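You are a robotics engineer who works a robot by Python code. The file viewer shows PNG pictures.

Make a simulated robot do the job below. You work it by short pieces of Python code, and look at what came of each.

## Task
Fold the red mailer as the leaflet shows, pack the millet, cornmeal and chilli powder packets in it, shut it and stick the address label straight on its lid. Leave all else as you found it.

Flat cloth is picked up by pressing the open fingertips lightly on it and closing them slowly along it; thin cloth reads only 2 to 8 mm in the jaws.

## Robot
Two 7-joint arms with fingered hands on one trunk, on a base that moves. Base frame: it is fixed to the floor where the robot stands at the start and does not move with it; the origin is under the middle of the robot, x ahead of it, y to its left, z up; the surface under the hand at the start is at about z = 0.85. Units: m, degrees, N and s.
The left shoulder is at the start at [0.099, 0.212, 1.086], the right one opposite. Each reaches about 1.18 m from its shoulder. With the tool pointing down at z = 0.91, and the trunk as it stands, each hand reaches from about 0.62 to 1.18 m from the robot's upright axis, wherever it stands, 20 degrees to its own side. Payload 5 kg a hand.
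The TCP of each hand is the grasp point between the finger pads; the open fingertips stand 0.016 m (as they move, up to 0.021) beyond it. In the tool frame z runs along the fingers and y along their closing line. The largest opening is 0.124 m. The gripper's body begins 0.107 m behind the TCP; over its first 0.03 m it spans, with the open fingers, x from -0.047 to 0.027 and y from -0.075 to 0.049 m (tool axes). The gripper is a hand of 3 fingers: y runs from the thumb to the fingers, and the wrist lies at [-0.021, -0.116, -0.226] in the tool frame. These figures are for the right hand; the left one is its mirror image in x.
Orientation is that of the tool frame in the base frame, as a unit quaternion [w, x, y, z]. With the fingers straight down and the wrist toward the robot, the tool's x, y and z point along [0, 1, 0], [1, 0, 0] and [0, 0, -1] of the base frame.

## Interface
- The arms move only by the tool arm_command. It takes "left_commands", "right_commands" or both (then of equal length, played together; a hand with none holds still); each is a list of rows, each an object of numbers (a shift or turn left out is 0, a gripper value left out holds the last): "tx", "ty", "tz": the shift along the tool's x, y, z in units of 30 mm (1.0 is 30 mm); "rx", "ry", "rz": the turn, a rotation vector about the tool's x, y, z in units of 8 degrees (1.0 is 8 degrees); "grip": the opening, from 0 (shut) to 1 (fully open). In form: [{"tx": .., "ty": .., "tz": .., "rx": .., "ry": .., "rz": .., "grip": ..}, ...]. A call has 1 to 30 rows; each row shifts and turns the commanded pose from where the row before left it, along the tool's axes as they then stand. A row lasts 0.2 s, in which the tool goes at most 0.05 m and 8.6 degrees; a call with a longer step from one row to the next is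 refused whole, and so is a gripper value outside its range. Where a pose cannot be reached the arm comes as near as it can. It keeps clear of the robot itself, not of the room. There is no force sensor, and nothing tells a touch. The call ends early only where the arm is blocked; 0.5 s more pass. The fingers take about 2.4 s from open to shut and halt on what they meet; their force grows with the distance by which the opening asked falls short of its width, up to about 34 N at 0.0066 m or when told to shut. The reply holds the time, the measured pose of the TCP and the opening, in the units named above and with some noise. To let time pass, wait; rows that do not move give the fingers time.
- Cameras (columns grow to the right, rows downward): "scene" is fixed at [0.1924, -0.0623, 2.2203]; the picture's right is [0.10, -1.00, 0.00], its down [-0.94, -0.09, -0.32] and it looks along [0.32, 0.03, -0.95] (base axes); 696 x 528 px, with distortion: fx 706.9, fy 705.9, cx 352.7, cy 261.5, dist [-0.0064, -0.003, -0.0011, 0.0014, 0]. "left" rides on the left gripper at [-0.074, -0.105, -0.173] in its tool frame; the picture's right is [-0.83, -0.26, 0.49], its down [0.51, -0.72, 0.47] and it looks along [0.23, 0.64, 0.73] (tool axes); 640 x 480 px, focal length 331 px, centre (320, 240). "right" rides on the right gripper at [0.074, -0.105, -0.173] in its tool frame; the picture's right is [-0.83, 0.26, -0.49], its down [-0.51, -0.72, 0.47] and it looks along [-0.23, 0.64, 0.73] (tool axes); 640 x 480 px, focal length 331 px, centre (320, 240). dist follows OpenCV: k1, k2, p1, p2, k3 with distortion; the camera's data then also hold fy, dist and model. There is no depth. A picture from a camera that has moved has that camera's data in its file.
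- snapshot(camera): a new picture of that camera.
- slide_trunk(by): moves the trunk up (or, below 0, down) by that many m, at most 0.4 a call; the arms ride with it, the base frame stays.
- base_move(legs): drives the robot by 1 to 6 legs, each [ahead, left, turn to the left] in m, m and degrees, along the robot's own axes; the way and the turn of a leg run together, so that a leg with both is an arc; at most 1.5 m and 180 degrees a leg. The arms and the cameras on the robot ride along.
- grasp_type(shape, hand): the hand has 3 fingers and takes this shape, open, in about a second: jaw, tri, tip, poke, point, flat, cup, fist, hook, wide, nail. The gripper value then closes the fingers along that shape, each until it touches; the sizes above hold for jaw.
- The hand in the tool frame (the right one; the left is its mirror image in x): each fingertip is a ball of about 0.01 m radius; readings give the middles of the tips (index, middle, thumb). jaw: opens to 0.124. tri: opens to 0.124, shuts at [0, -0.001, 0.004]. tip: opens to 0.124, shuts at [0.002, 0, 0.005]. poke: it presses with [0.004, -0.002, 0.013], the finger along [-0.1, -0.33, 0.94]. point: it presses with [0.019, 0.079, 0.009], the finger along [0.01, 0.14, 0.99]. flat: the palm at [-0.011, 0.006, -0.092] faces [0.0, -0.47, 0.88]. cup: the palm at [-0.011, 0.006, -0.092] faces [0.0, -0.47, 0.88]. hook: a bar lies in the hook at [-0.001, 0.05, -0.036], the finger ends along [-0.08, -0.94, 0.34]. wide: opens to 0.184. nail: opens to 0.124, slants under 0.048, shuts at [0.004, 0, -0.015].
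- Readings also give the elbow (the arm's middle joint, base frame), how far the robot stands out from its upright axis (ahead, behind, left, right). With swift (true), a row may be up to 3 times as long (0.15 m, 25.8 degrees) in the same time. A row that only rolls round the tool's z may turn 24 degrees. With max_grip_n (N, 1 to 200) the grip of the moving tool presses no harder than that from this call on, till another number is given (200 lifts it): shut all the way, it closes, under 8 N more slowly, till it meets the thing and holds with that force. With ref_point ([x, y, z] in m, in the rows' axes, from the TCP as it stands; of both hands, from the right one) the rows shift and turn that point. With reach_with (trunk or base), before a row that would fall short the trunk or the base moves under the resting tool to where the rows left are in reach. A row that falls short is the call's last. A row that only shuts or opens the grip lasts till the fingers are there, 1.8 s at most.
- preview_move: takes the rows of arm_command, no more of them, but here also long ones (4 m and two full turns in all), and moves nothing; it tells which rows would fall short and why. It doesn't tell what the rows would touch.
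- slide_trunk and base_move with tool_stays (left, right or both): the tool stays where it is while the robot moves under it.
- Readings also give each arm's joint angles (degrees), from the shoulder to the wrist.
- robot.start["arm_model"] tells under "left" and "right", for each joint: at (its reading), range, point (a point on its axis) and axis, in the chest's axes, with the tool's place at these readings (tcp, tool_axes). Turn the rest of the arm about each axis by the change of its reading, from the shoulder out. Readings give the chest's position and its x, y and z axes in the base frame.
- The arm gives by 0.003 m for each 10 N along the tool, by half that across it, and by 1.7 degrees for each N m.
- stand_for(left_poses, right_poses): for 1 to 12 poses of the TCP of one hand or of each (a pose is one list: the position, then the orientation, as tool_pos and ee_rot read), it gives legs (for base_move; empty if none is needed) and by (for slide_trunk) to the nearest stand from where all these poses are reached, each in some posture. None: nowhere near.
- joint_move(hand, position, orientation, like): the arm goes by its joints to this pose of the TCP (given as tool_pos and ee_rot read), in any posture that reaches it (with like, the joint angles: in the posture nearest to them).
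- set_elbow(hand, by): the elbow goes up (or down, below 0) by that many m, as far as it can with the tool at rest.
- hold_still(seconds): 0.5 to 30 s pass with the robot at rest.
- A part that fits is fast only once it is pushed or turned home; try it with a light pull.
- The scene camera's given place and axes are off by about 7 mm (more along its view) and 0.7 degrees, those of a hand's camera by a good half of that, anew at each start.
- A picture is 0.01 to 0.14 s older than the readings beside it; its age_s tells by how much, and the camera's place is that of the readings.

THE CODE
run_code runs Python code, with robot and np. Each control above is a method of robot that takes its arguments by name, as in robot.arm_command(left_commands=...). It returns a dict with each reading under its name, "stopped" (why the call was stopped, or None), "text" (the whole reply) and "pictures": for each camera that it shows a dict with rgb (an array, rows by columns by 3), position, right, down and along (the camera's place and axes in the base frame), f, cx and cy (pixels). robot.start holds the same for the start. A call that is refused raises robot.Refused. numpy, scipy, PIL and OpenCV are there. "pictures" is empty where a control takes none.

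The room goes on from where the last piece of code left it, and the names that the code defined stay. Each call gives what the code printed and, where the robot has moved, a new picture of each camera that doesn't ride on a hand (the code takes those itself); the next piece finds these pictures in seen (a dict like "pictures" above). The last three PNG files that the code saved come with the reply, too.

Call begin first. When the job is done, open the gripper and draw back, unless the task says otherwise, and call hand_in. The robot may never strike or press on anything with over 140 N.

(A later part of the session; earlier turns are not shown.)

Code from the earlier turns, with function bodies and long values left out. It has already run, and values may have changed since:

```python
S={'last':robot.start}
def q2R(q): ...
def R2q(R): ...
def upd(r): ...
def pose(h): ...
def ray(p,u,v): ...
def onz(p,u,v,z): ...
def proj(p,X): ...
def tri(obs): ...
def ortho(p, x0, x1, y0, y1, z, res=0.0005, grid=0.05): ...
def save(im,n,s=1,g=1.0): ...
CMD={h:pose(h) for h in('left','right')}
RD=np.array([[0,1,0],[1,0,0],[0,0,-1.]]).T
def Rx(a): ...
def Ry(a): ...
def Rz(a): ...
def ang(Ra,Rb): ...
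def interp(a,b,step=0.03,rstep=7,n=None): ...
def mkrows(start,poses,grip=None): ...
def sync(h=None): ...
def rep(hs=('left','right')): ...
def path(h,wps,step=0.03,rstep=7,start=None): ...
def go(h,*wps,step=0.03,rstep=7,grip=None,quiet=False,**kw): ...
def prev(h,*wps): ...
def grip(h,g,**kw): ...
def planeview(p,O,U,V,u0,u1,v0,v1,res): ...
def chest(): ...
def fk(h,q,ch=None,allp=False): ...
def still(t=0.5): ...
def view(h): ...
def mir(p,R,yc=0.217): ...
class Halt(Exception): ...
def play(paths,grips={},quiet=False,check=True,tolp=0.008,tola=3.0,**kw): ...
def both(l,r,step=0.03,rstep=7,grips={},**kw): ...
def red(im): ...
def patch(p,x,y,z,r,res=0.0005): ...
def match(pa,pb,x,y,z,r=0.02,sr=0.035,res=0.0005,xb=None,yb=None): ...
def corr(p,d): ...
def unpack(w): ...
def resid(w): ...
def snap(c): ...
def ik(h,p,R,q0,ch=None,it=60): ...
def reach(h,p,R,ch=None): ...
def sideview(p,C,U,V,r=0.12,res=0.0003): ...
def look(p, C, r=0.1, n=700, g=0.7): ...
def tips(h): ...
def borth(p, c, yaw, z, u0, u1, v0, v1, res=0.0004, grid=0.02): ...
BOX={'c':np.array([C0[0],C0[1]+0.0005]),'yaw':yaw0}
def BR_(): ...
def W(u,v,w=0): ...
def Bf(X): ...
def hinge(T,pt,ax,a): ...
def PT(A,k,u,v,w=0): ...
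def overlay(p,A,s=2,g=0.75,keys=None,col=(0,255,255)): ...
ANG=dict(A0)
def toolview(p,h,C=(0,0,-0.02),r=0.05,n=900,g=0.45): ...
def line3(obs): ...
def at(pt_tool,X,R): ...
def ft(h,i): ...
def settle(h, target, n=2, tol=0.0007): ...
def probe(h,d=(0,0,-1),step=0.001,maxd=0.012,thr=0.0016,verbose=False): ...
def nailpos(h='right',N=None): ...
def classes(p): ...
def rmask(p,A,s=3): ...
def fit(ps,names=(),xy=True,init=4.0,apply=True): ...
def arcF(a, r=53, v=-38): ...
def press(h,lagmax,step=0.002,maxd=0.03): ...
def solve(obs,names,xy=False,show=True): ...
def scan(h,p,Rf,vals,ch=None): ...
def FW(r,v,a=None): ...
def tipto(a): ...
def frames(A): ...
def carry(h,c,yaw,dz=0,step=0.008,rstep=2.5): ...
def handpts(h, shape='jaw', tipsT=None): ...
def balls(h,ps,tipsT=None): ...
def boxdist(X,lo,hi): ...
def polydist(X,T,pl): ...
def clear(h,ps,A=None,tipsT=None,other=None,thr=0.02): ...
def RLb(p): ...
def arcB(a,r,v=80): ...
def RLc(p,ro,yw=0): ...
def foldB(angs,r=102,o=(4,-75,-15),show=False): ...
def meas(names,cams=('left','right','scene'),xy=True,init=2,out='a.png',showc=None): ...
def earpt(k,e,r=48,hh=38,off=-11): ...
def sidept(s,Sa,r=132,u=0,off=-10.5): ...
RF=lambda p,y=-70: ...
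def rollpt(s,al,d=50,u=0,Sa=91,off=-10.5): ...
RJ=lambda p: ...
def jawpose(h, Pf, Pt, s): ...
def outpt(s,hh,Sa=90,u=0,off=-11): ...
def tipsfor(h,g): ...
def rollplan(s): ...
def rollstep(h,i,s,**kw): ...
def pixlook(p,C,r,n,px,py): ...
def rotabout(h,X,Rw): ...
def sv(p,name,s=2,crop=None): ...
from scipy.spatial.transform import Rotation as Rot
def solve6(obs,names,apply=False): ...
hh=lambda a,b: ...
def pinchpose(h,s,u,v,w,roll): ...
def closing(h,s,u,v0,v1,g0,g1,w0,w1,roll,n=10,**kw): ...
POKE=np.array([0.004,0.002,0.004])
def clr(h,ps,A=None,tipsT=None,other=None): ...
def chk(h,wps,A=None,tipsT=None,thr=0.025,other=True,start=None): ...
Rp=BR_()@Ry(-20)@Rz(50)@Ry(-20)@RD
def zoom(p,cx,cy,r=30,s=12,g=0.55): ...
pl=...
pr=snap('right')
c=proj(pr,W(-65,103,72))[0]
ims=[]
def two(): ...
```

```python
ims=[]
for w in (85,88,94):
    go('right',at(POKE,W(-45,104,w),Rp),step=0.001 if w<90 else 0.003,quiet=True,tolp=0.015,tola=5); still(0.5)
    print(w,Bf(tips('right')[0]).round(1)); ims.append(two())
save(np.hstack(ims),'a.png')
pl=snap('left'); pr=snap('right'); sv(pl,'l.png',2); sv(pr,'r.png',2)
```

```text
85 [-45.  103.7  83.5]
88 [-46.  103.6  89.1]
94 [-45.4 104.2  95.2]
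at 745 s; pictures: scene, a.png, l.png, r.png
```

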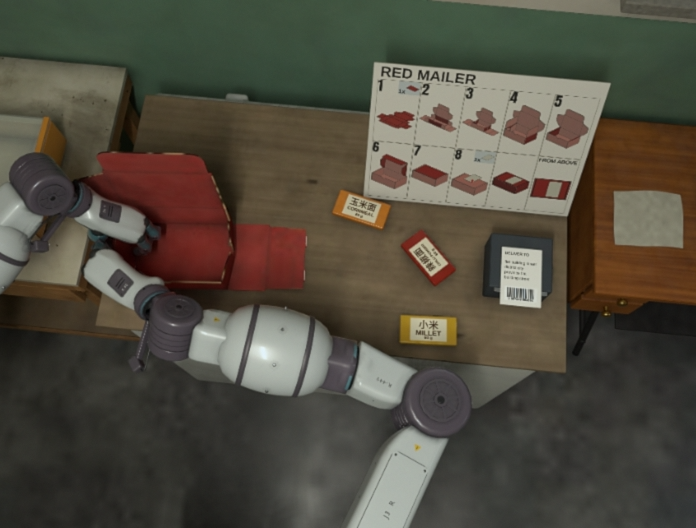

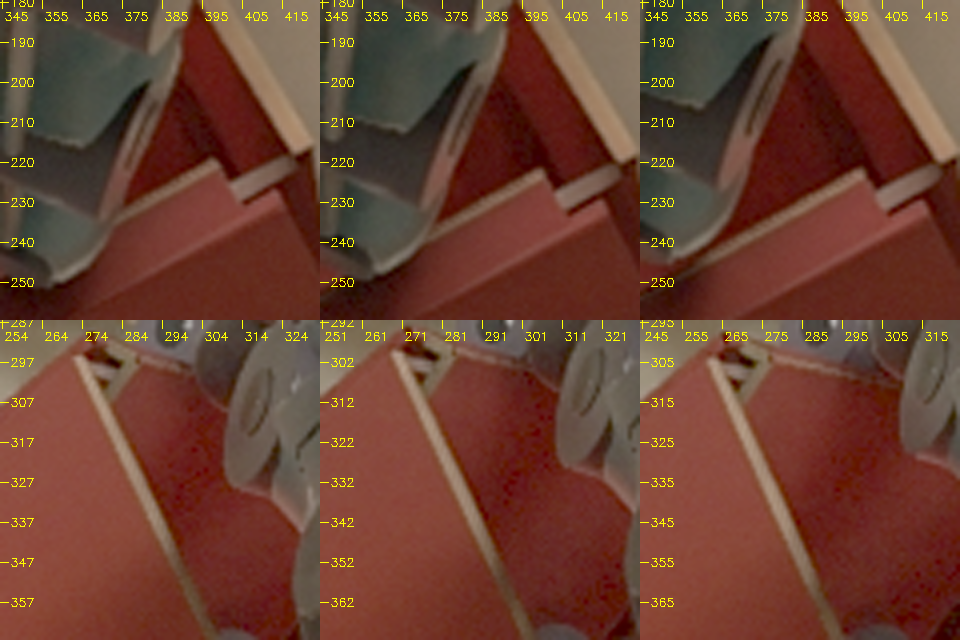

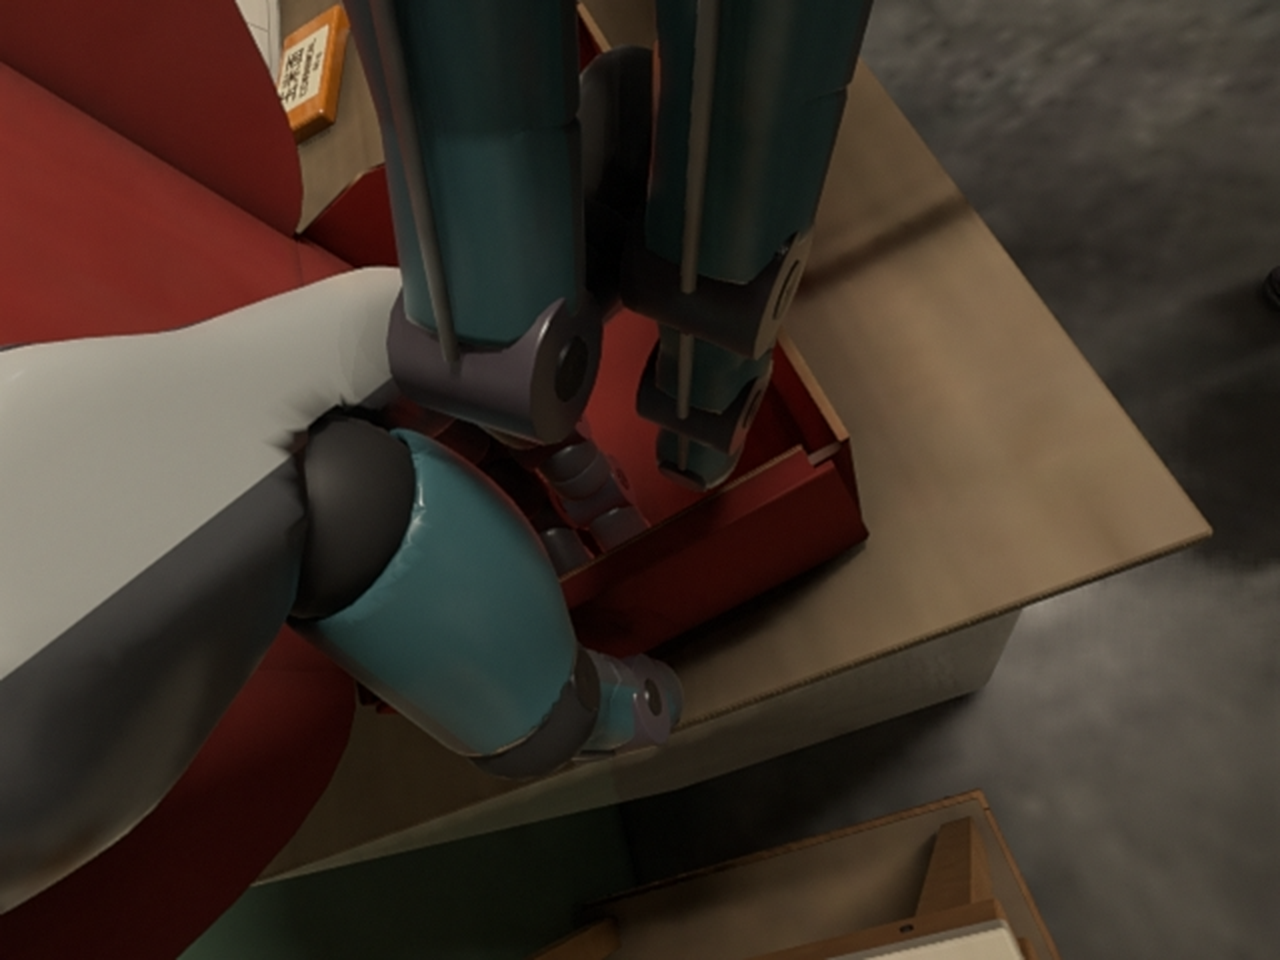

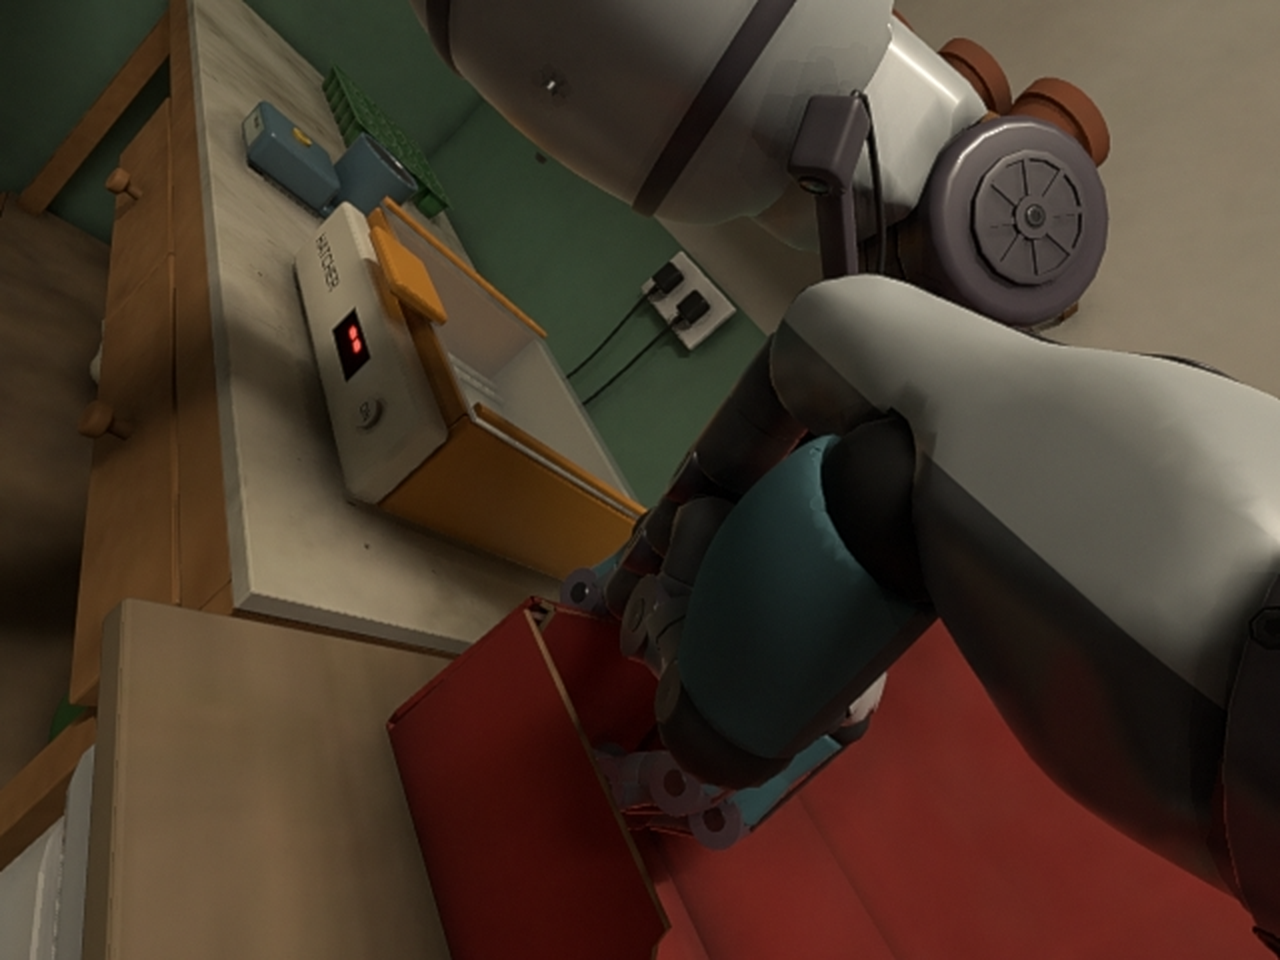

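```python
pr=snap('right'); p0,R0=pose('right')
CAMT={k:R0.T@(pr[k]-(p0 if k=='position' else 0)) for k in('position','right','down','along')}
def vcam(P): 
    q=dict(pr); 
    for k in CAMT: q[k]=P[1]@CAMT[k]+(P[0] if k=='position' else 0)
    return q
PLp=pinchpose('left',1,12,104.5,30,10)
for yaw in (70,85,100,115):
  for pit in (5,15,25):
    for rl in (5,15,25):
        R=BR_()@Ry(-rl)@Rz(yaw)@Ry(-pit)@RD
        P=at(POKE,W(-48,103,80),R); q=vcam(P); c=Bf(q['position']); t=np.array([-36,101,1.])
        wl=t[2]+(c[2]-t[2])*(-73-t[0])/(c[0]-t[0]) if c[0]<-73 else 999
        d=clr('right',P,None,None,(PLp,tipsfor('left',0.1)))['hand']
        if d[0]>0.008 and wl>60: print(yaw,pit,rl,c.round(0),'los %.0f'%wl,proj(q,W(*t))[0].round(0),'%d %s'%(d[0]*1000,d[1]),'%.3f %.0f'%reach('right',*P)[1:])
```

```text
85 5 5 [-144.  -19.  246.] los 85 [273. 340.] 9 palm/wrist 0.000 41
85 5 15 [-171.  -19.  227.] los 63 [258. 333.] 15 palm/cam 0.000 42
85 15 5 [-144.  -47.  221.] los 76 [268. 354.] 11 middle1/thumb1 0.000 45
85 25 5 [-144.  -71.  191.] los 66 [265. 369.] 13 middle1/thumb1 0.000 48
100 5 5 [-110.  -36.  249.] los 125 [272. 341.] 13 palm/wrist 0.000 38
100 5 15 [-138.  -36.  236.] los 86 [259. 331.] 12 palm/cam 0.000 41
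100 5 25 [-164.  -36.  218.] los 64 [247. 320.] 17 palm/cam 0.000 40
100 15 5 [-103.  -64.  224.] los 125 [267. 355.] 15 middle2/palm 0.000 40
100 15 15 [-127.  -64.  213.] los 87 [254. 345.] 24 middle2/palm 0.000 43
100 15 25 [-149.  -64.  197.] los 65 [241. 334.] 29 palm/cam 0.000 45
100 25 5 [-96. -87. 195.] los 121 [264. 370.] 11 middle2/palm 0.000 41
100 25 15 [-115.  -87.  185.] los 87 [249. 360.] 20 middle2/palm 0.000 44
100 25 25 [-133.  -87.  172.] los 66 [236. 348.] 30 middle2/palm 0.000 47
115 5 5 [-72. -44. 252.] los 999 [271. 341.] 9 thumb1/palm 0.000 34
115 5 15 [-102.  -44.  245.] los 138 [260. 328.] 12 palm/cam 0.000 37
115 5 25 [-130.  -44.  233.] los 93 [251. 315.] 21 palm/cam 0.000 40
115 15 15 [-84. -69. 224.] los 174 [255. 343.] 12 thumb1/palm 0.000 38
115 15 25 [-108.  -69.  216.] los 111 [245. 329.] 21 thumb1/palm 0.000 41
115 25 15 [-67. -90. 198.] los 999 [250. 357.] 9 thumb2/palm 0.000 38
115 25 25 [-87. -90. 193.] los 141 [239. 343.] 14 thumb1/palm 0.000 41
at 745 s; pictures: none, as the robot has not moved
```

```python
Rp=BR_()@Ry(-15)@Rz(100)@Ry(-15)@RD
wp=[at(POKE,W(-65,85,105),CMD['right'][1]),at(POKE,W(-65,85,105),Rp),at(POKE,W(-48,103,97),Rp)]
if chk('right',wp,thr=0.04)>0.006: go('right',*wp,step=0.015,rstep=6)
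pl=snap('left'); pr=snap('right'); fit([pl,pr,snap('scene')],[],xy=True,init=2)
save(overlay(pl,ANG,2,keys=['Sl','Ml','F','base']),'l.png'); save(overlay(pr,ANG,2,keys=['Sl','Ml','F','base']),'r.png')
```

```text
right path n=17: hand:15(palm/cam@16) Ml:15(index2@16) Il:15(index2@16) Sl:16(index2@16) FEl:19(index2@16) F:26(index2@1)
right pos [0.5649 0.409  0.9621] err [ 1.1 -0.4 -3.3] ang 0.6 open 0.0 t 748.0
box [0.6204 0.3191] yaw 3.91 {}
at 748 s; pictures: scene, l.png, r.png
```

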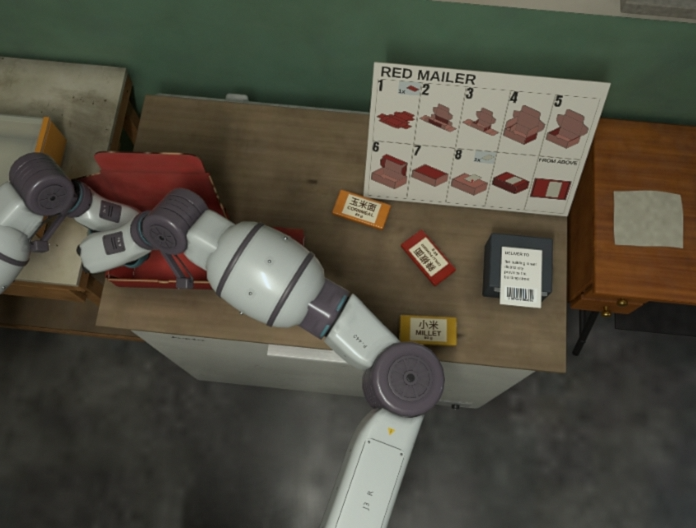

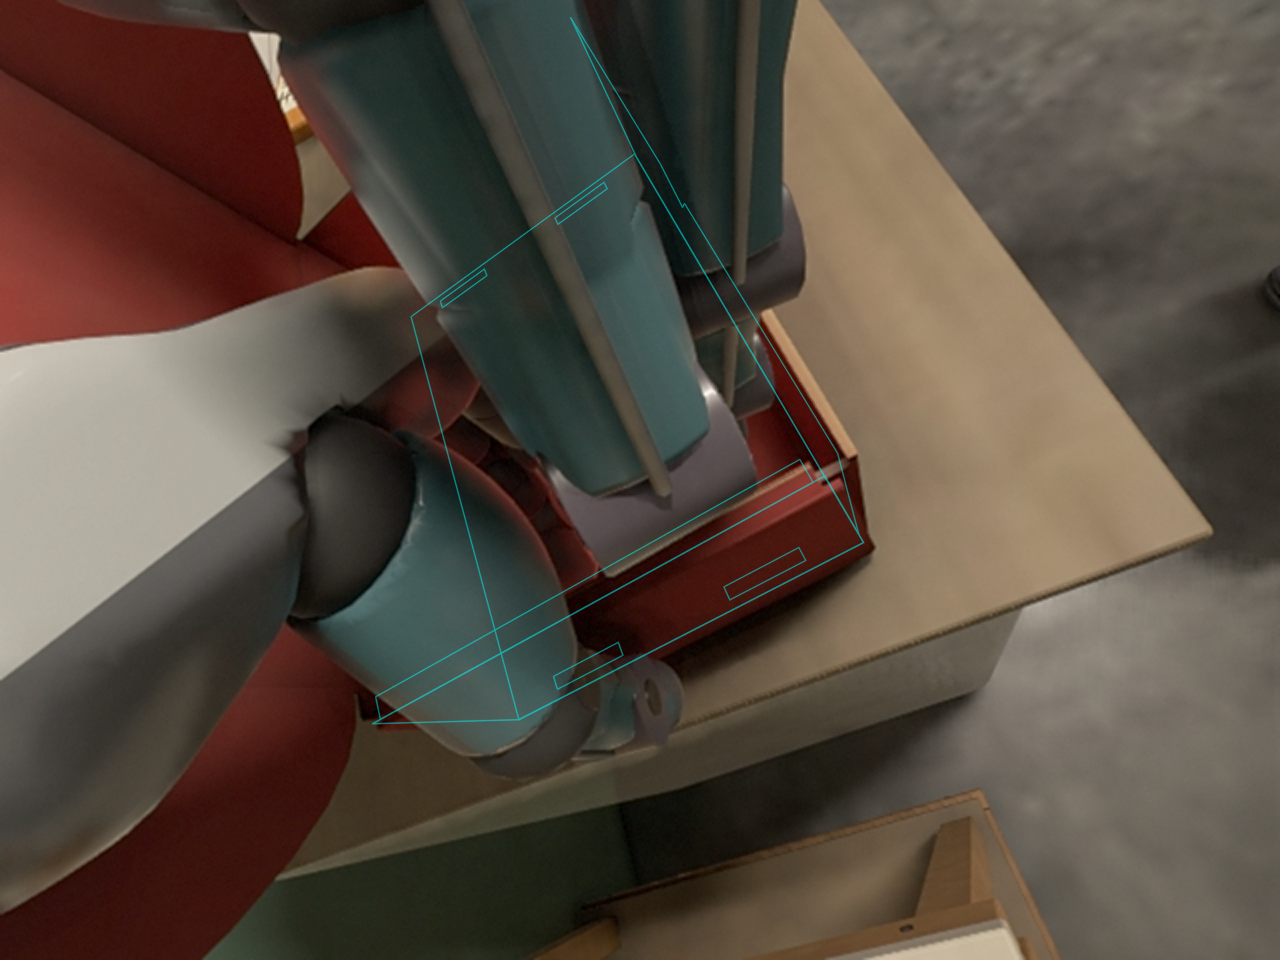

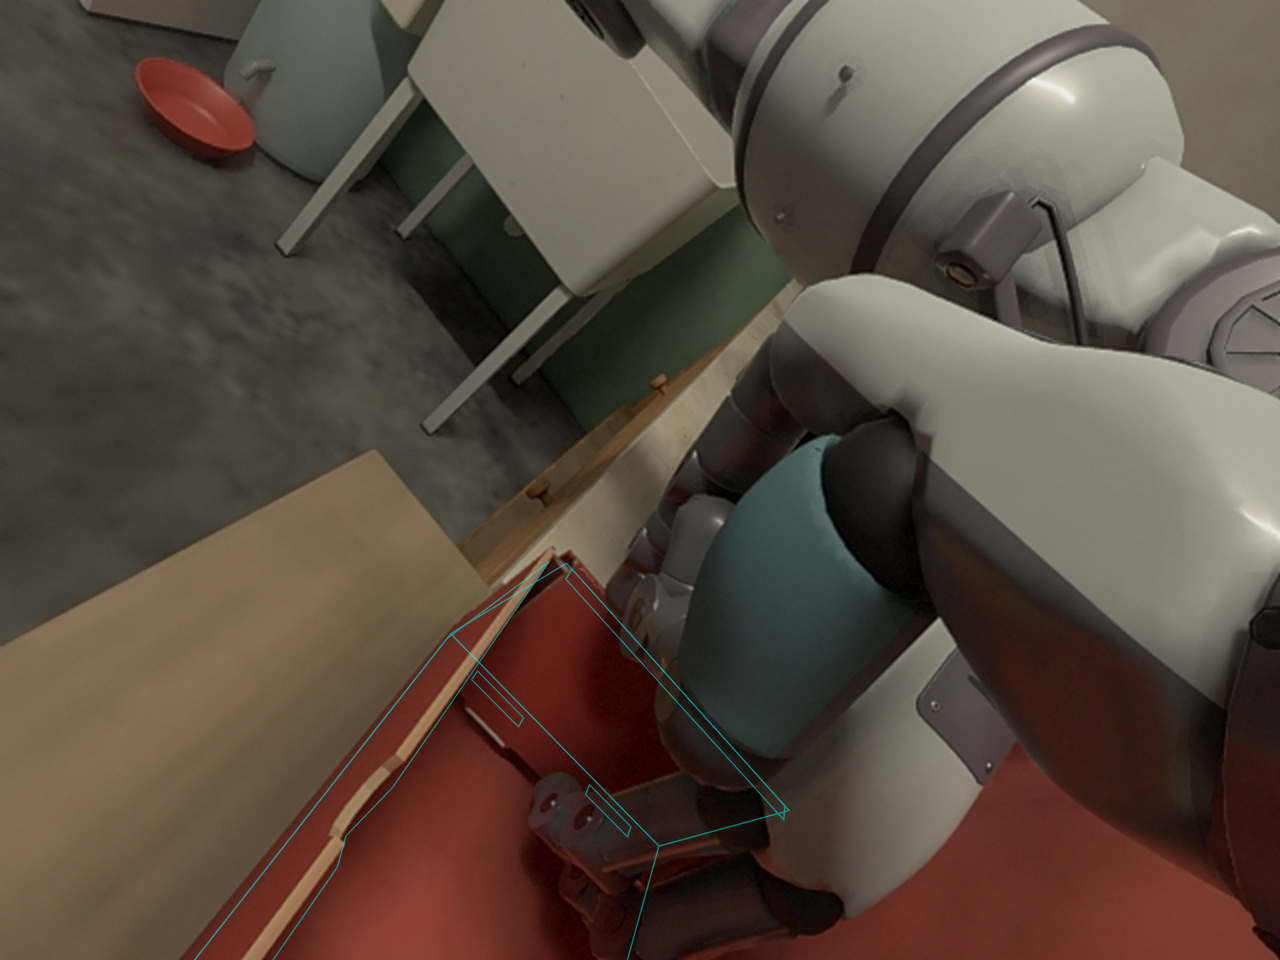

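```python
BOX['c']=np.array([0.6169,0.3129]); BOX['yaw']=4.96
closing('left',1,10,104.5,104.5,0.28,0.0,30,30,12,n=10,max_grip_n=8); still(0.5)
def tabview(n=400,r=0.028): return look(snap('right'),W(-36,101,6),r,n,0.45)
ims=[tabview()]
for g in (0.10,0.13,0.16,0.19):
    grip('left',g); still(0.5); print(Bf(tips('left')).round(1).tolist()); ims.append(tabview())
ims.append(0*ims[0])
save(np.vstack([np.hstack(ims[:3]),np.hstack(ims[3:])]),'a.png',1.3)
```

```text
left pos [0.6203 0.418  0.894 ] err [2.5 0.1 0. ] ang 0.2 open 0.013 t 751.6
left opening 0.0115 [[-0.0084, 0.013, 0.0053], [0.0145, 0.0164, 0.0047], [0.0001, -0.0141, 0.0032]]
[[4.0, 90.4, 21.4], [26.6, 89.2, 21.8], [12.3, 118.7, 29.6]]
left opening 0.0152 [[-0.0084, 0.0165, 0.0053], [0.0153, 0.0173, 0.0037], [0.0008, -0.017, 0.0025]]
[[4.0, 89.1, 21.4], [27.6, 89.2, 22.6], [12.3, 121.1, 29.1]]
left opening 0.0175 [[-0.0081, 0.0178, 0.0052], [0.0152, 0.0185, 0.0042], [-0.0001, -0.0172, 0.0027]]
[[4.1, 87.9, 20.9], [27.4, 87.0, 21.7], [12.2, 121.6, 30.7]]
left opening 0.0225 [[-0.0075, 0.0211, 0.0052], [0.0153, 0.0216, 0.0051], [0.0002, -0.0239, 0.0037]]
[[4.7, 84.6, 20.3], [27.5, 84.0, 20.3], [12.5, 128.3, 31.2]]
at 757 s; pictures: scene, a.png
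```

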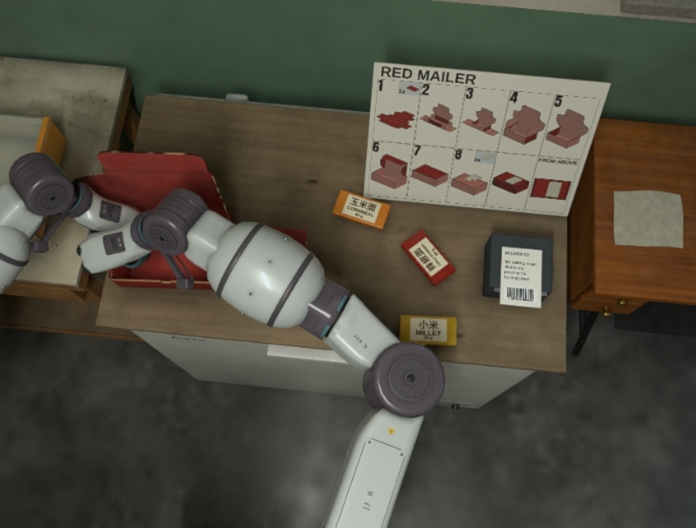

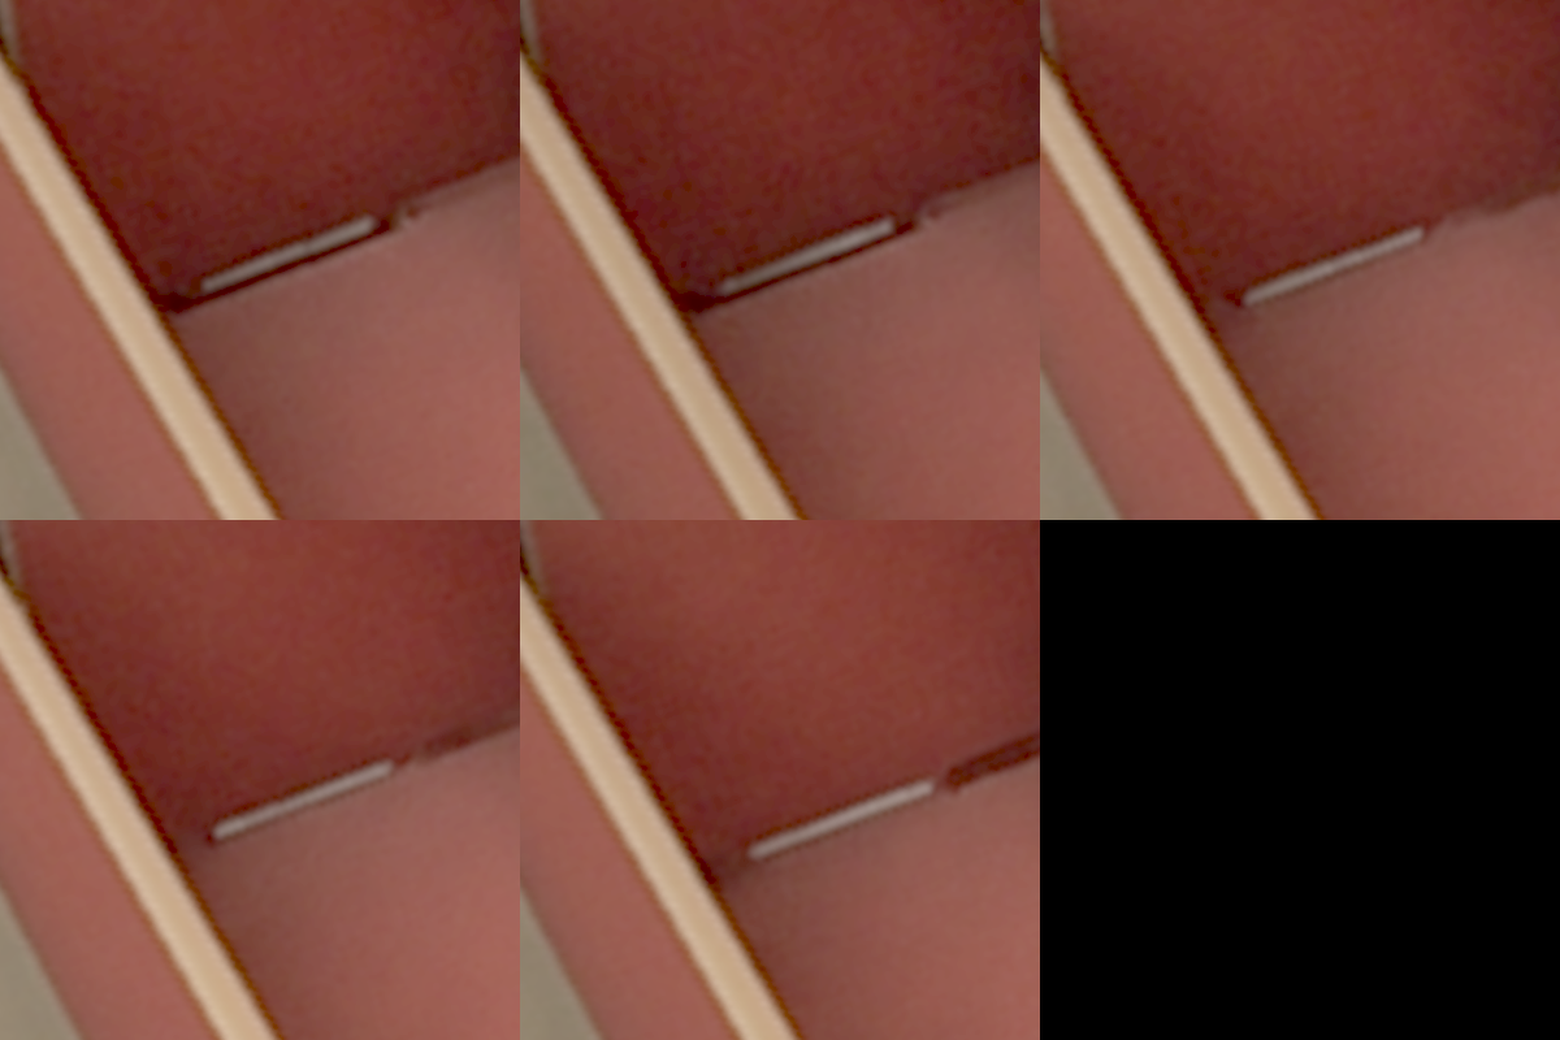

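```python
grip('left',0.15); still(0.5)
pl=snap('left'); pr=snap('right')
c=proj(pr,W(-65,103,72))[0]
save(np.hstack([zoom(pl,405,228),zoom(pr,int(c[0]),int(c[1]))]),'a.png')
```

```text
left opening 0.0181 [[-0.0078, 0.016, 0.0041], [0.0158, 0.0178, 0.0041], [-0.0013, -0.0125, 0.0022]]
at 759 s; pictures: scene, a.png
```

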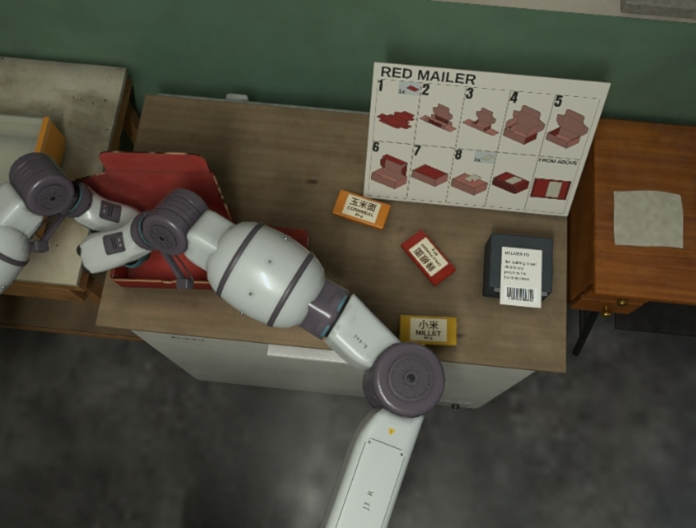

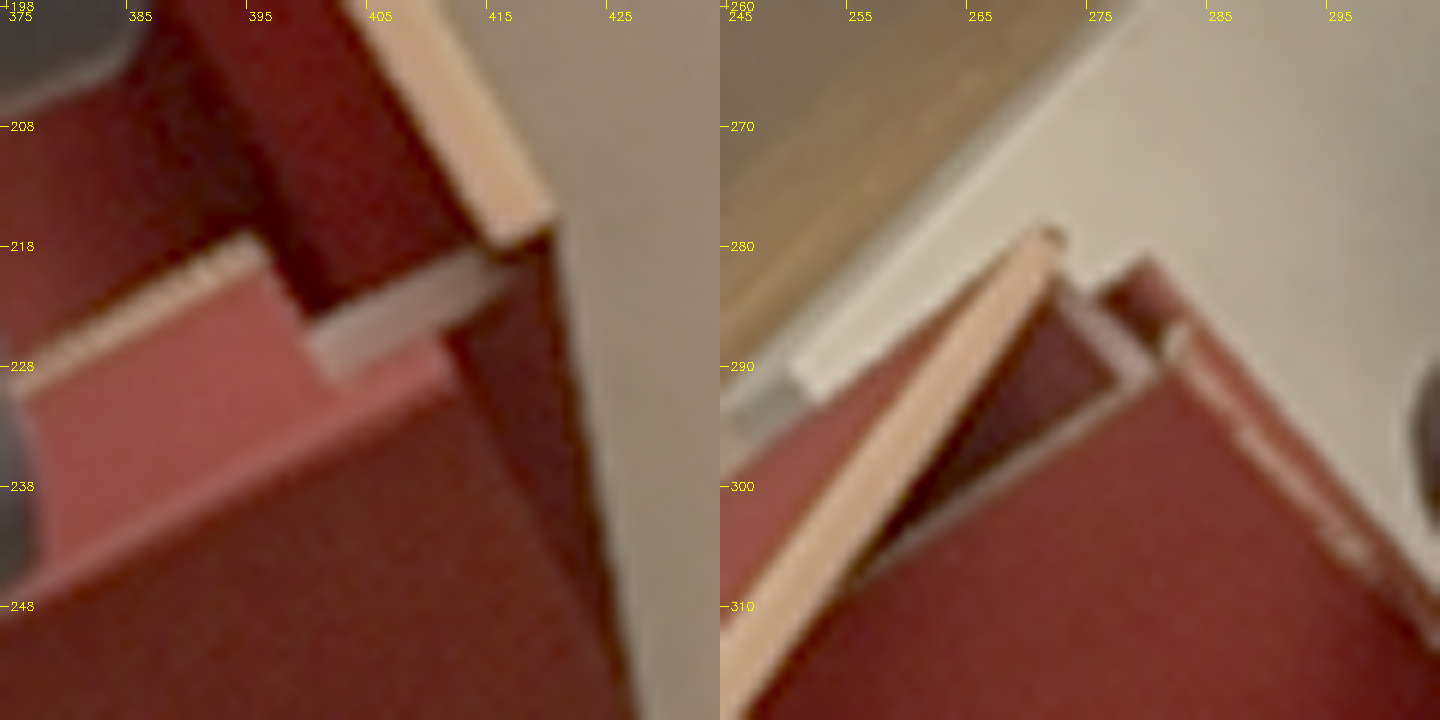

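```python
X,res=tri([(pl,396.5,218.5),(pr,283,287)]); q=Bf(X); print(q.round(1),res)
uu,vv=q[0]+18,q[1]+1.5
settle('right',at(POKE,W(uu,vv,92),Rp)); ims=[tabview()]
for w in (86,83,80):
    go('right',at(POKE,W(uu,vv,w),Rp),step=0.002,quiet=True,tolp=0.015,tola=5); still(0.5)
    print(w,Bf(tips('right')[0]).round(1))
ims.append(tabview())
for g in (0.12,0.10,0.08,0.05):
    grip('left',g,max_grip_n=15); still(0.5); print(Bf(tips('left')).round(1).tolist(),Bf(tips('right')[0]).round(1)); ims.append(tabview())
save(np.vstack([np.hstack(ims[:3]),np.hstack(ims[3:])]),'a.png',1.3)
```

```text
[-63.1 105.9  76.7] [[0.8, -0.3], [0.3, 0.4]]
86 [-45.5 106.9  86.9]
83 [-46.2 104.5  84. ]
80 [-47.4 103.6  81.6]
left opening 0.0141 [[-0.0082, 0.0156, 0.004], [0.0154, 0.0162, 0.0038], [-0.0001, -0.0148, 0.0024]]
[[3.2, 91.4, 22.3], [26.8, 90.0, 23.2], [11.6, 120.0, 30.3]] [-48.1 104.1  83.1]
left opening 0.0127 [[-0.0082, 0.0151, 0.005], [0.0157, 0.017, 0.0045], [0.0009, -0.0159, 0.0035]]
[[3.2, 91.4, 22.4], [27.1, 89.4, 22.4], [12.4, 121.4, 30.3]] [-48.1 104.1  83.1]
left opening 0.0119 [[-0.0086, 0.013, 0.0037], [0.0157, 0.0145, 0.0044], [-0.0006, -0.0128, 0.0034]]
[[2.1, 93.1, 21.7], [26.5, 92.8, 20.8], [10.2, 119.3, 27.5]] [-46.7 105.5  82.5]
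left opening 0.009 [[-0.0088, 0.0115, 0.0051], [0.0148, 0.0142, 0.0041], [-0.0006, -0.0128, 0.0034]]
[[2.1, 95.6, 21.0], [25.7, 92.7, 21.3], [10.4, 119.0, 27.6]] [-46.7 105.4  82.4]
at 770 s; pictures: scene, a.png
```

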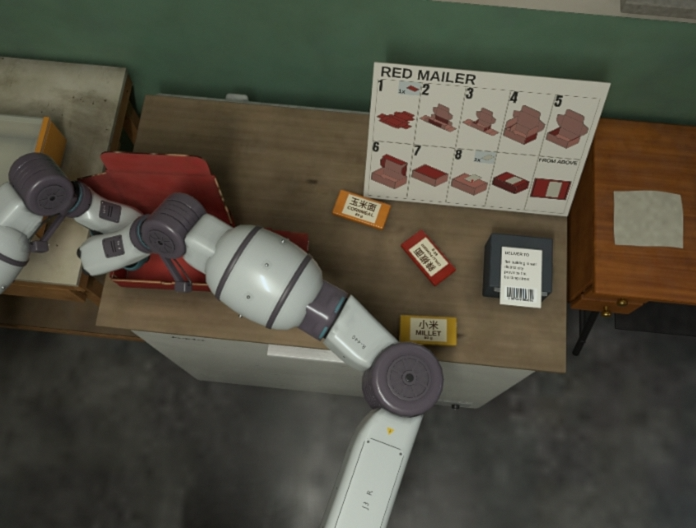

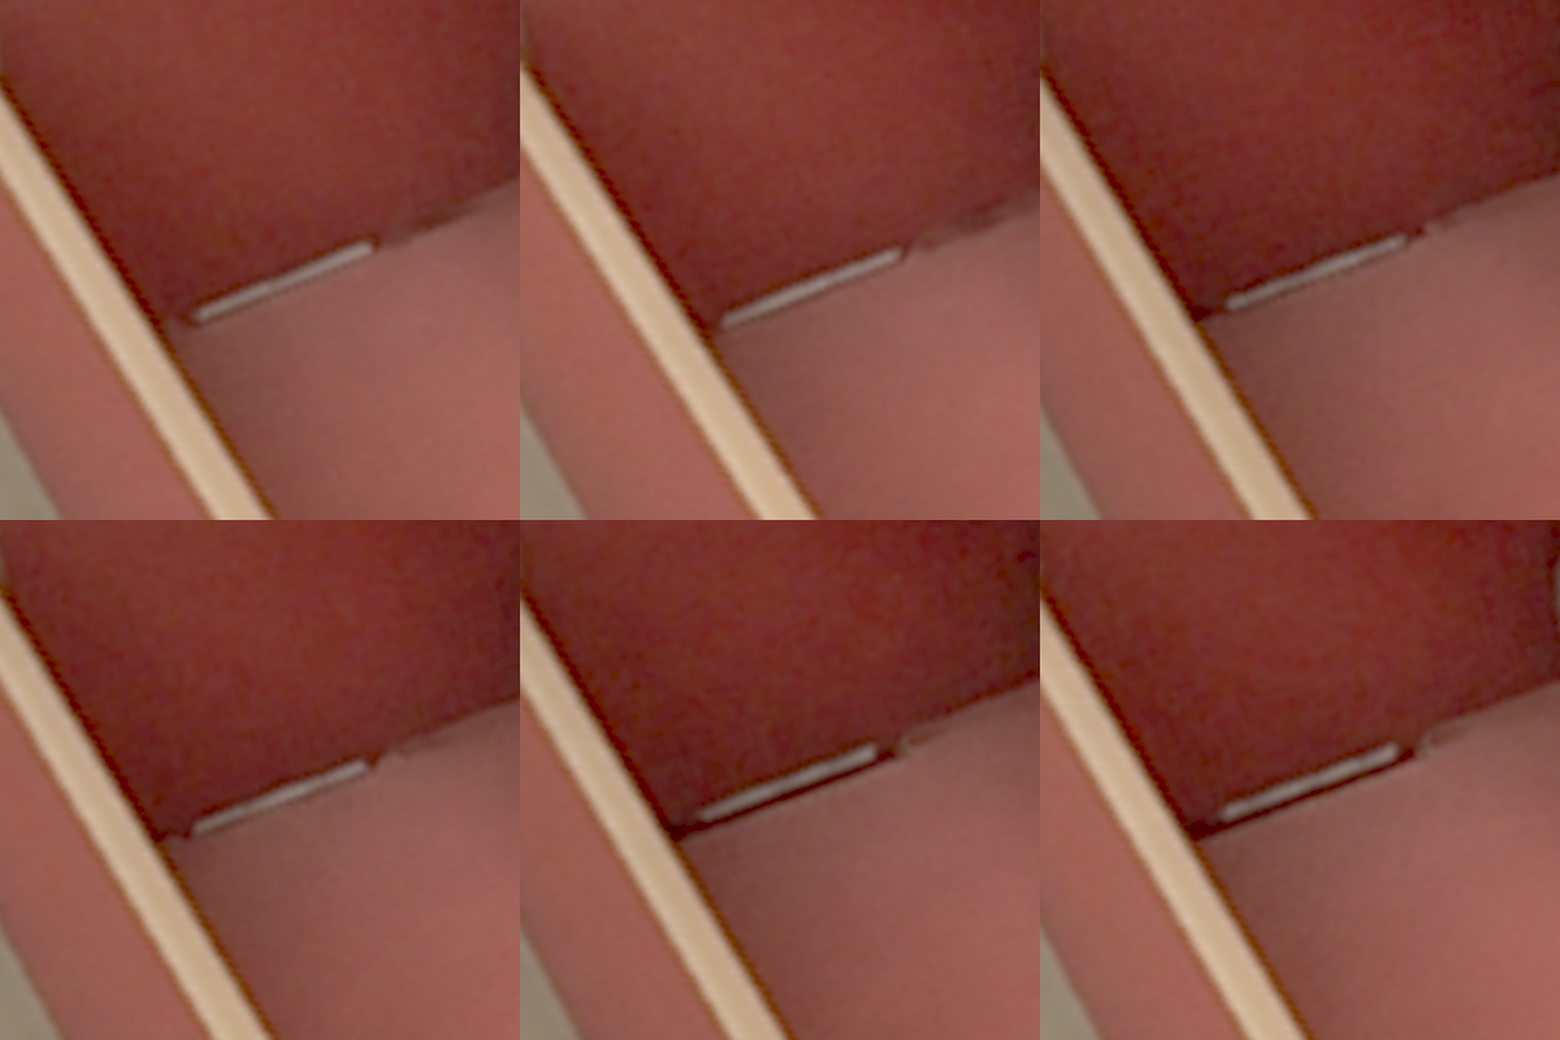

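```python
go('right',at(POKE,W(uu,vv-2,88),Rp),step=0.002,quiet=True,tolp=0.015,tola=5)
def tv2():
    a=tabview(400,0.022); pl=snap('left'); return np.vstack([a,zoom(pl,400,222,20,10)])
ims=[tv2()]
grip('left',0.112); still(0.5); ims.append(tv2())
for w in (80,74):
    go('right',at(POKE,W(uu,vv-2,w),Rp),step=0.002,quiet=True,tolp=0.015,tola=5); still(0.5)
    print(w,Bf(tips('right')[0]).round(1),S['last']['right_fingertips'][0]); ims.append(tv2())
save(np.hstack(ims),'a.png')
```

```text
left opening 0.0145 [[-0.0093, 0.0155, 0.0044], [0.0155, 0.0177, 0.0041], [0.0001, -0.0148, 0.0026]]
80 [-46.9 105.   82.9] [0.0043, 0.0023, 0.0042]
74 [-47.  105.4  83.8] [0.0037, 0.002, 0.003]
at 777 s; pictures: scene, a.png
```

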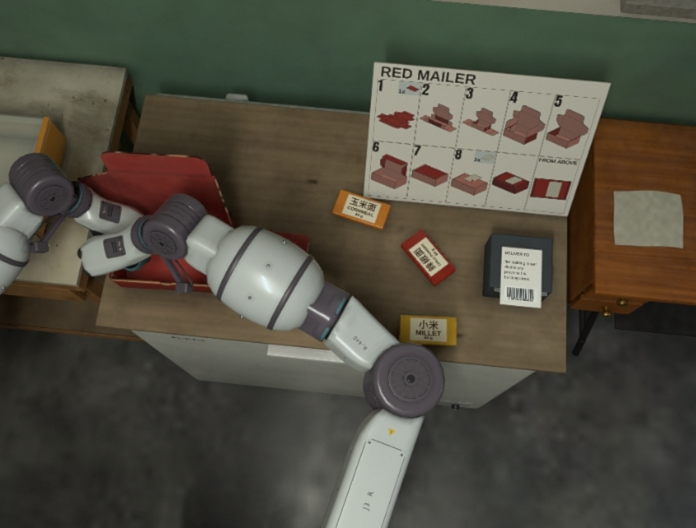

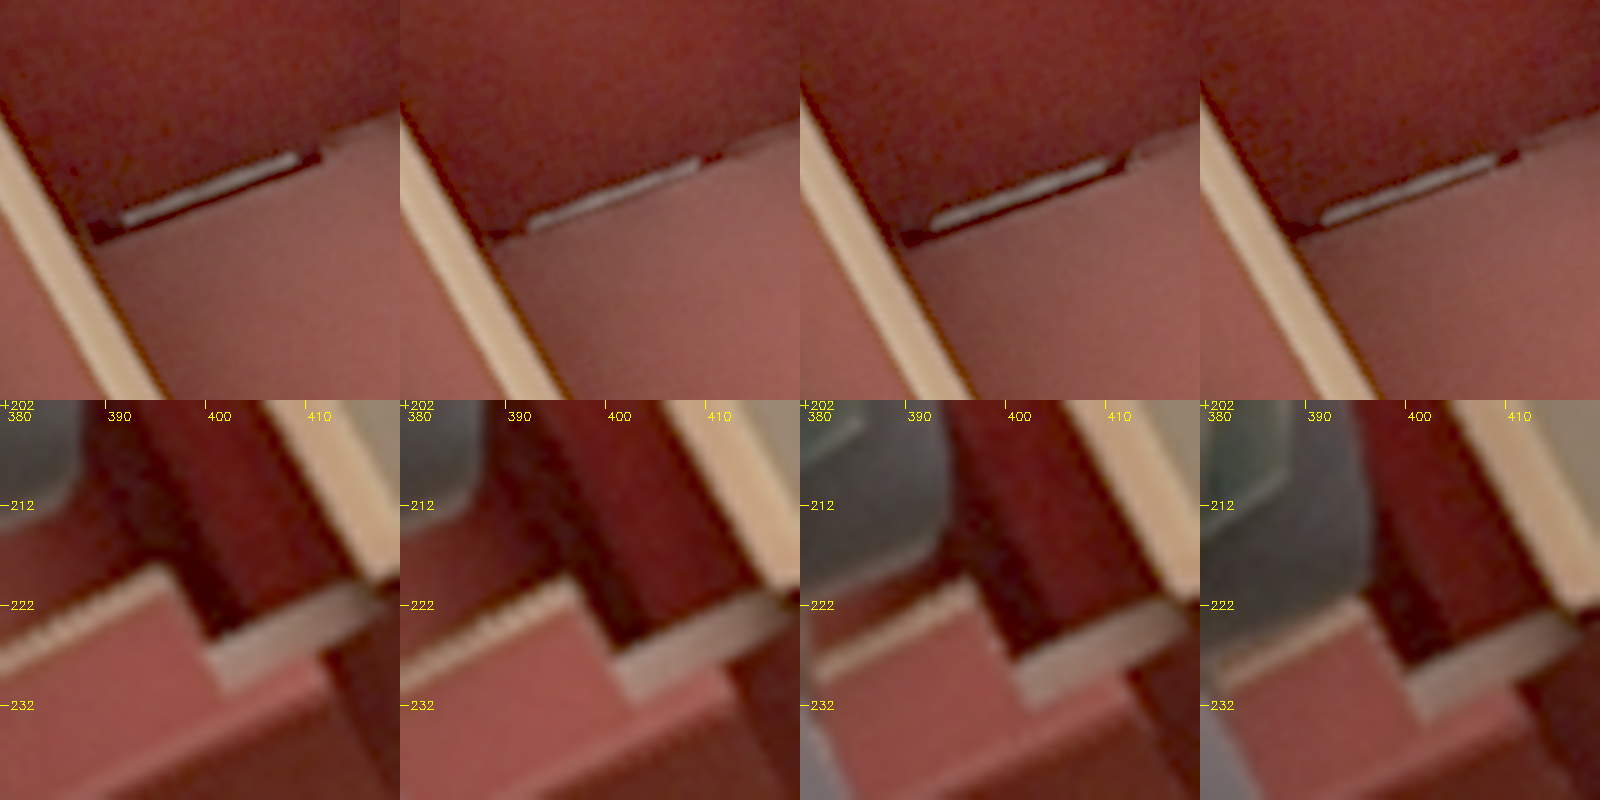

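```python
go('right',at(POKE,W(uu,vv-2,97),Rp),step=0.003,quiet=True,tolp=0.015,tola=5)
grip('left',0.0,max_grip_n=8)
def campose(h,Cpos,Tgt,px,roll):
    m=np.array([-1,1,1.]) if h=='left' else np.ones(3)
    d=CAMT['along']+CAMT['right']*(px[0]-320)/331+CAMT['down']*(px[1]-240)/331; d=d/np.linalg.norm(d)*m
    e=np.array(Tgt)-np.array(Cpos); e/=np.linalg.norm(e)
    R0=Rot.align_vectors([e],[d])[0].as_matrix(); R=Rot.from_rotvec(e*np.radians(roll)).as_matrix()@R0
    return (np.array(Cpos)-R@(CAMT['position']*m),R)
res=[]
for px in ((50,240),(60,400),(60,80),(250,440),(250,40)):
  for roll in range(0,360,20):
    P=campose('right',W(-155,100,88),W(-65,103,73),px,roll)
    c=clr('right',P,None,None,(CMD['left'],)); k=min(c,key=lambda k:c[k][0])
    if c[k][0]>0.02:
        q,e,mg=reach('right',*P); print(px,roll,k,'%d'%(c[k][0]*1000),c[k][1],Bf(P[0]).round(0),'wr',Bf(P[0]+P[1]@[-0.021,-0.116,-0.226]).round(0),q,'%.3f %.0f'%(e,mg),'rot %.0f'%ang(P[1],CMD['right'][1]))
print(S['last']['right_joints'] if 'right_joints' in S['last'] else [k for k in S['last']])
```

```text
left opening 0.0139 [[-0.0081, 0.013, 0.0054], [0.0161, 0.0157, 0.0049], [0.0, -0.0177, 0.0032]]
(50, 240) 300 board 35 wrist [  2. 248.  26.] wr [-232.  172.   93.] [ 121.    1. -100.   97.   16.  -66.  -84.] 0.000 24 rot 125
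(50, 240) 320 incub 34 middle1 [ 10. 252.  77.] wr [-228.  170.  119.] [122.   1. -97.  97.   9. -63. -65.] 0.000 24 rot 114
(50, 240) 340 hand 33 thumb1/cam [ 19. 237. 125.] wr [-223.  160.  142.] [123.   3. -96.  98.   2. -62. -43.] 0.000 26 rot 105
(60, 400) 300 bench 39 palm [  3. 232.  -1.] wr [-209.  181.  130.] [124.  -0. -98.  94.  35. -65. -72.] 0.000 23 rot 101
(60, 400) 320 incub 39 middle1 [ 11. 245.  45.] wr [-204.  165.  156.] [125.   2. -96.  95.  29. -57. -53.] 0.000 25 rot 90
(60, 400) 340 hand 31 thumb1/thumb1 [ 19. 242.  93.] wr [-200.  140.  175.] [125.   5. -93.  98.  19. -52. -34.] 0.000 28 rot 82
(60, 80) 100 F 24 thumb1 [  7. -48. 136.] wr [-222.   62.  161.] [ 88.   6. -57. 108. -43. -94.  19.] 0.000 21 rot 113
(60, 80) 320 incub 36 middle1 [ -9. 269. 105.] wr [-239.  164.   78.] [118.   2. -99.  98. -10. -61. -76.] 0.000 25 rot 138
(60, 80) 340 hand 24 thumb1/cam [  1. 245. 158.] wr [-235.  168.  102.] [118.   2. -96.  98. -18. -65. -57.] 0.000 25 rot 129
(250, 40) 340 board 25 wrist [ 21. 216. 164.] wr [-209.  186.   58.] [112.  -0. -94.  91. -31. -75. -80.] 0.000 22 rot 150
['stopped', 'text', 'time', 'left_tool_pos', 'left_ee_rot', 'left_opening', 'left_shape', 'left_fingertips', 'left_joint angles', 'left_elbow', 'right_tool_pos', 'right_ee_rot', 'right_opening', 'right_shape', 'right_fingertips', 'right_joint angles', 'right_elbow', "left joints allow a turn about the tool's z of", 'trunk travel left (down, up)', 'robot x, y, heading', 'stands out', 'chest position', 'chest axes', 'pictures']
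at 780 s; pictures: scene
```

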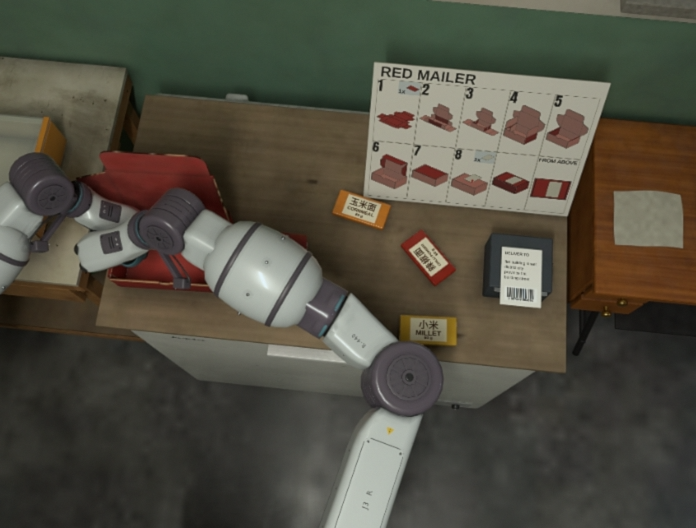

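```python
for px in ((60,80),(80,60),(120,60)):
  for roll in (90,100,110,120):
    P=campose('right',W(-150,102,90),W(-65,103,73),px,roll)
    c=clr('right',P,None,None,(CMD['left'],)); k=min(c,key=lambda k:c[k][0])
    q,e,mg=reach('right',*P); print(px,roll,k,'%d'%(c[k][0]*1000),c[k][1],Bf(P[0]).round(0),'wr',Bf(P[0]+P[1]@[-0.021,-0.116,-0.226]).round(0),q,'%.3f %.0f'%(e,mg),'rot %.0f'%ang(P[1],CMD['right'][1]))
print(S['last']['right_joint angles'],S['last']['right_elbow'],S['last']['left_elbow'])
```

```text
(60, 80) 90 hand 27 palm/palm [ 15. -34. 159.] wr [-214.   77.  170.] [ 93.   6. -61. 106. -41. -95.  13.] 0.000 20 rot 111
(60, 80) 100 F 24 thumb1 [ 10. -49. 134.] wr [-215.   66.  165.] [ 88.   4. -56. 107. -43. -95.  17.] 0.000 20 rot 113
(60, 80) 110 F 6 thumb1 [  5. -59. 107.] wr [-217.   56.  158.] [ 83.   3. -52. 108. -44. -95.  23.] 0.000 20 rot 116
(60, 80) 120 F -3 thumb1 [ -1. -65.  78.] wr [-218.   47.  149.] [ 80.   2. -49. 109. -44. -97.  30.] 0.000 18 rot 119
(80, 60) 90 hand 22 palm/palm [ 14. -35. 157.] wr [-211.   82.  174.] [ 93.   4. -60. 105. -41. -96.   8.] 0.000 20 rot 111
(80, 60) 100 F 26 thumb1 [ 10. -50. 132.] wr [-212.   70.  170.] [ 88.   3. -55. 106. -43. -96.  13.] 0.000 19 rot 113
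(80, 60) 110 F 8 thumb1 [  4. -60. 105.] wr [-213.   59.  164.] [ 115.   15.  -84.  107.  -10. -113.   52.] 0.000 2 rot 115
(80, 60) 120 F -2 thumb1 [ -1. -66.  76.] wr [-214.   50.  156.] [ 111.   16.  -81.  108.   -9. -114.   59.] 0.000 1 rot 117
(120, 60) 90 hand 9 palm/palm [ 20. -32. 150.] wr [-204.   86.  179.] [ 125.   12.  -93.  104.   -4. -109.   37.] 0.000 6 rot 108
(120, 60) 100 hand 17 palm/palm [ 15. -46. 126.] wr [-205.   73.  176.] [ 122.   13.  -90.  105.   -3. -111.   45.] 0.000 4 rot 109
(120, 60) 110 F 6 thumb1 [ 10. -55.  99.] wr [-206.   60.  170.] [ 118.   15.  -87.  106.   -3. -112.   52.] 0.000 4 rot 111
(120, 60) 120 F -6 thumb1 [  5. -60.  72.] wr [-207.   49.  162.] [ 115.   16.  -84.  107.   -2. -112.   60.] 0.000 3 rot 114
[126.1, 20.2, -79.7, 86.8, 114.1, -55.4, -51.9] [0.3674, -0.1348, 1.0821] [0.2819, 0.7343, 1.0383]
at 780 s; pictures: none, as the robot has not moved
```

```python
P=campose('right',W(-150,102,90),W(-65,103,73),(60,80),97)
wp=[(W(-100,20,160),CMD['right'][1]),(W(-90,-45,170),P[1]),P]
if chk('right',wp,thr=0.04)>0.012: go('right',*wp,step=0.025,rstep=7)
still(0.5); pr=snap('right'); sv(pr,'r.png',2)
save(look(pr,W(-65,103,70),0.016,900,0.6),'a.png')
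```

```text
right path n=42: hand:19(palm/cam@0) Il:21(index2@0) Ml:21(index2@0) Sl:24(index2@0) FEl:26(index2@0) F:30(thumb1@41)
right pos [0.6304 0.269  1.0068] err [-2.2 -0.4  1.1] ang 0.4 open 0.0 t 786.2
at 787 s; pictures: scene, r.png, a.png
```

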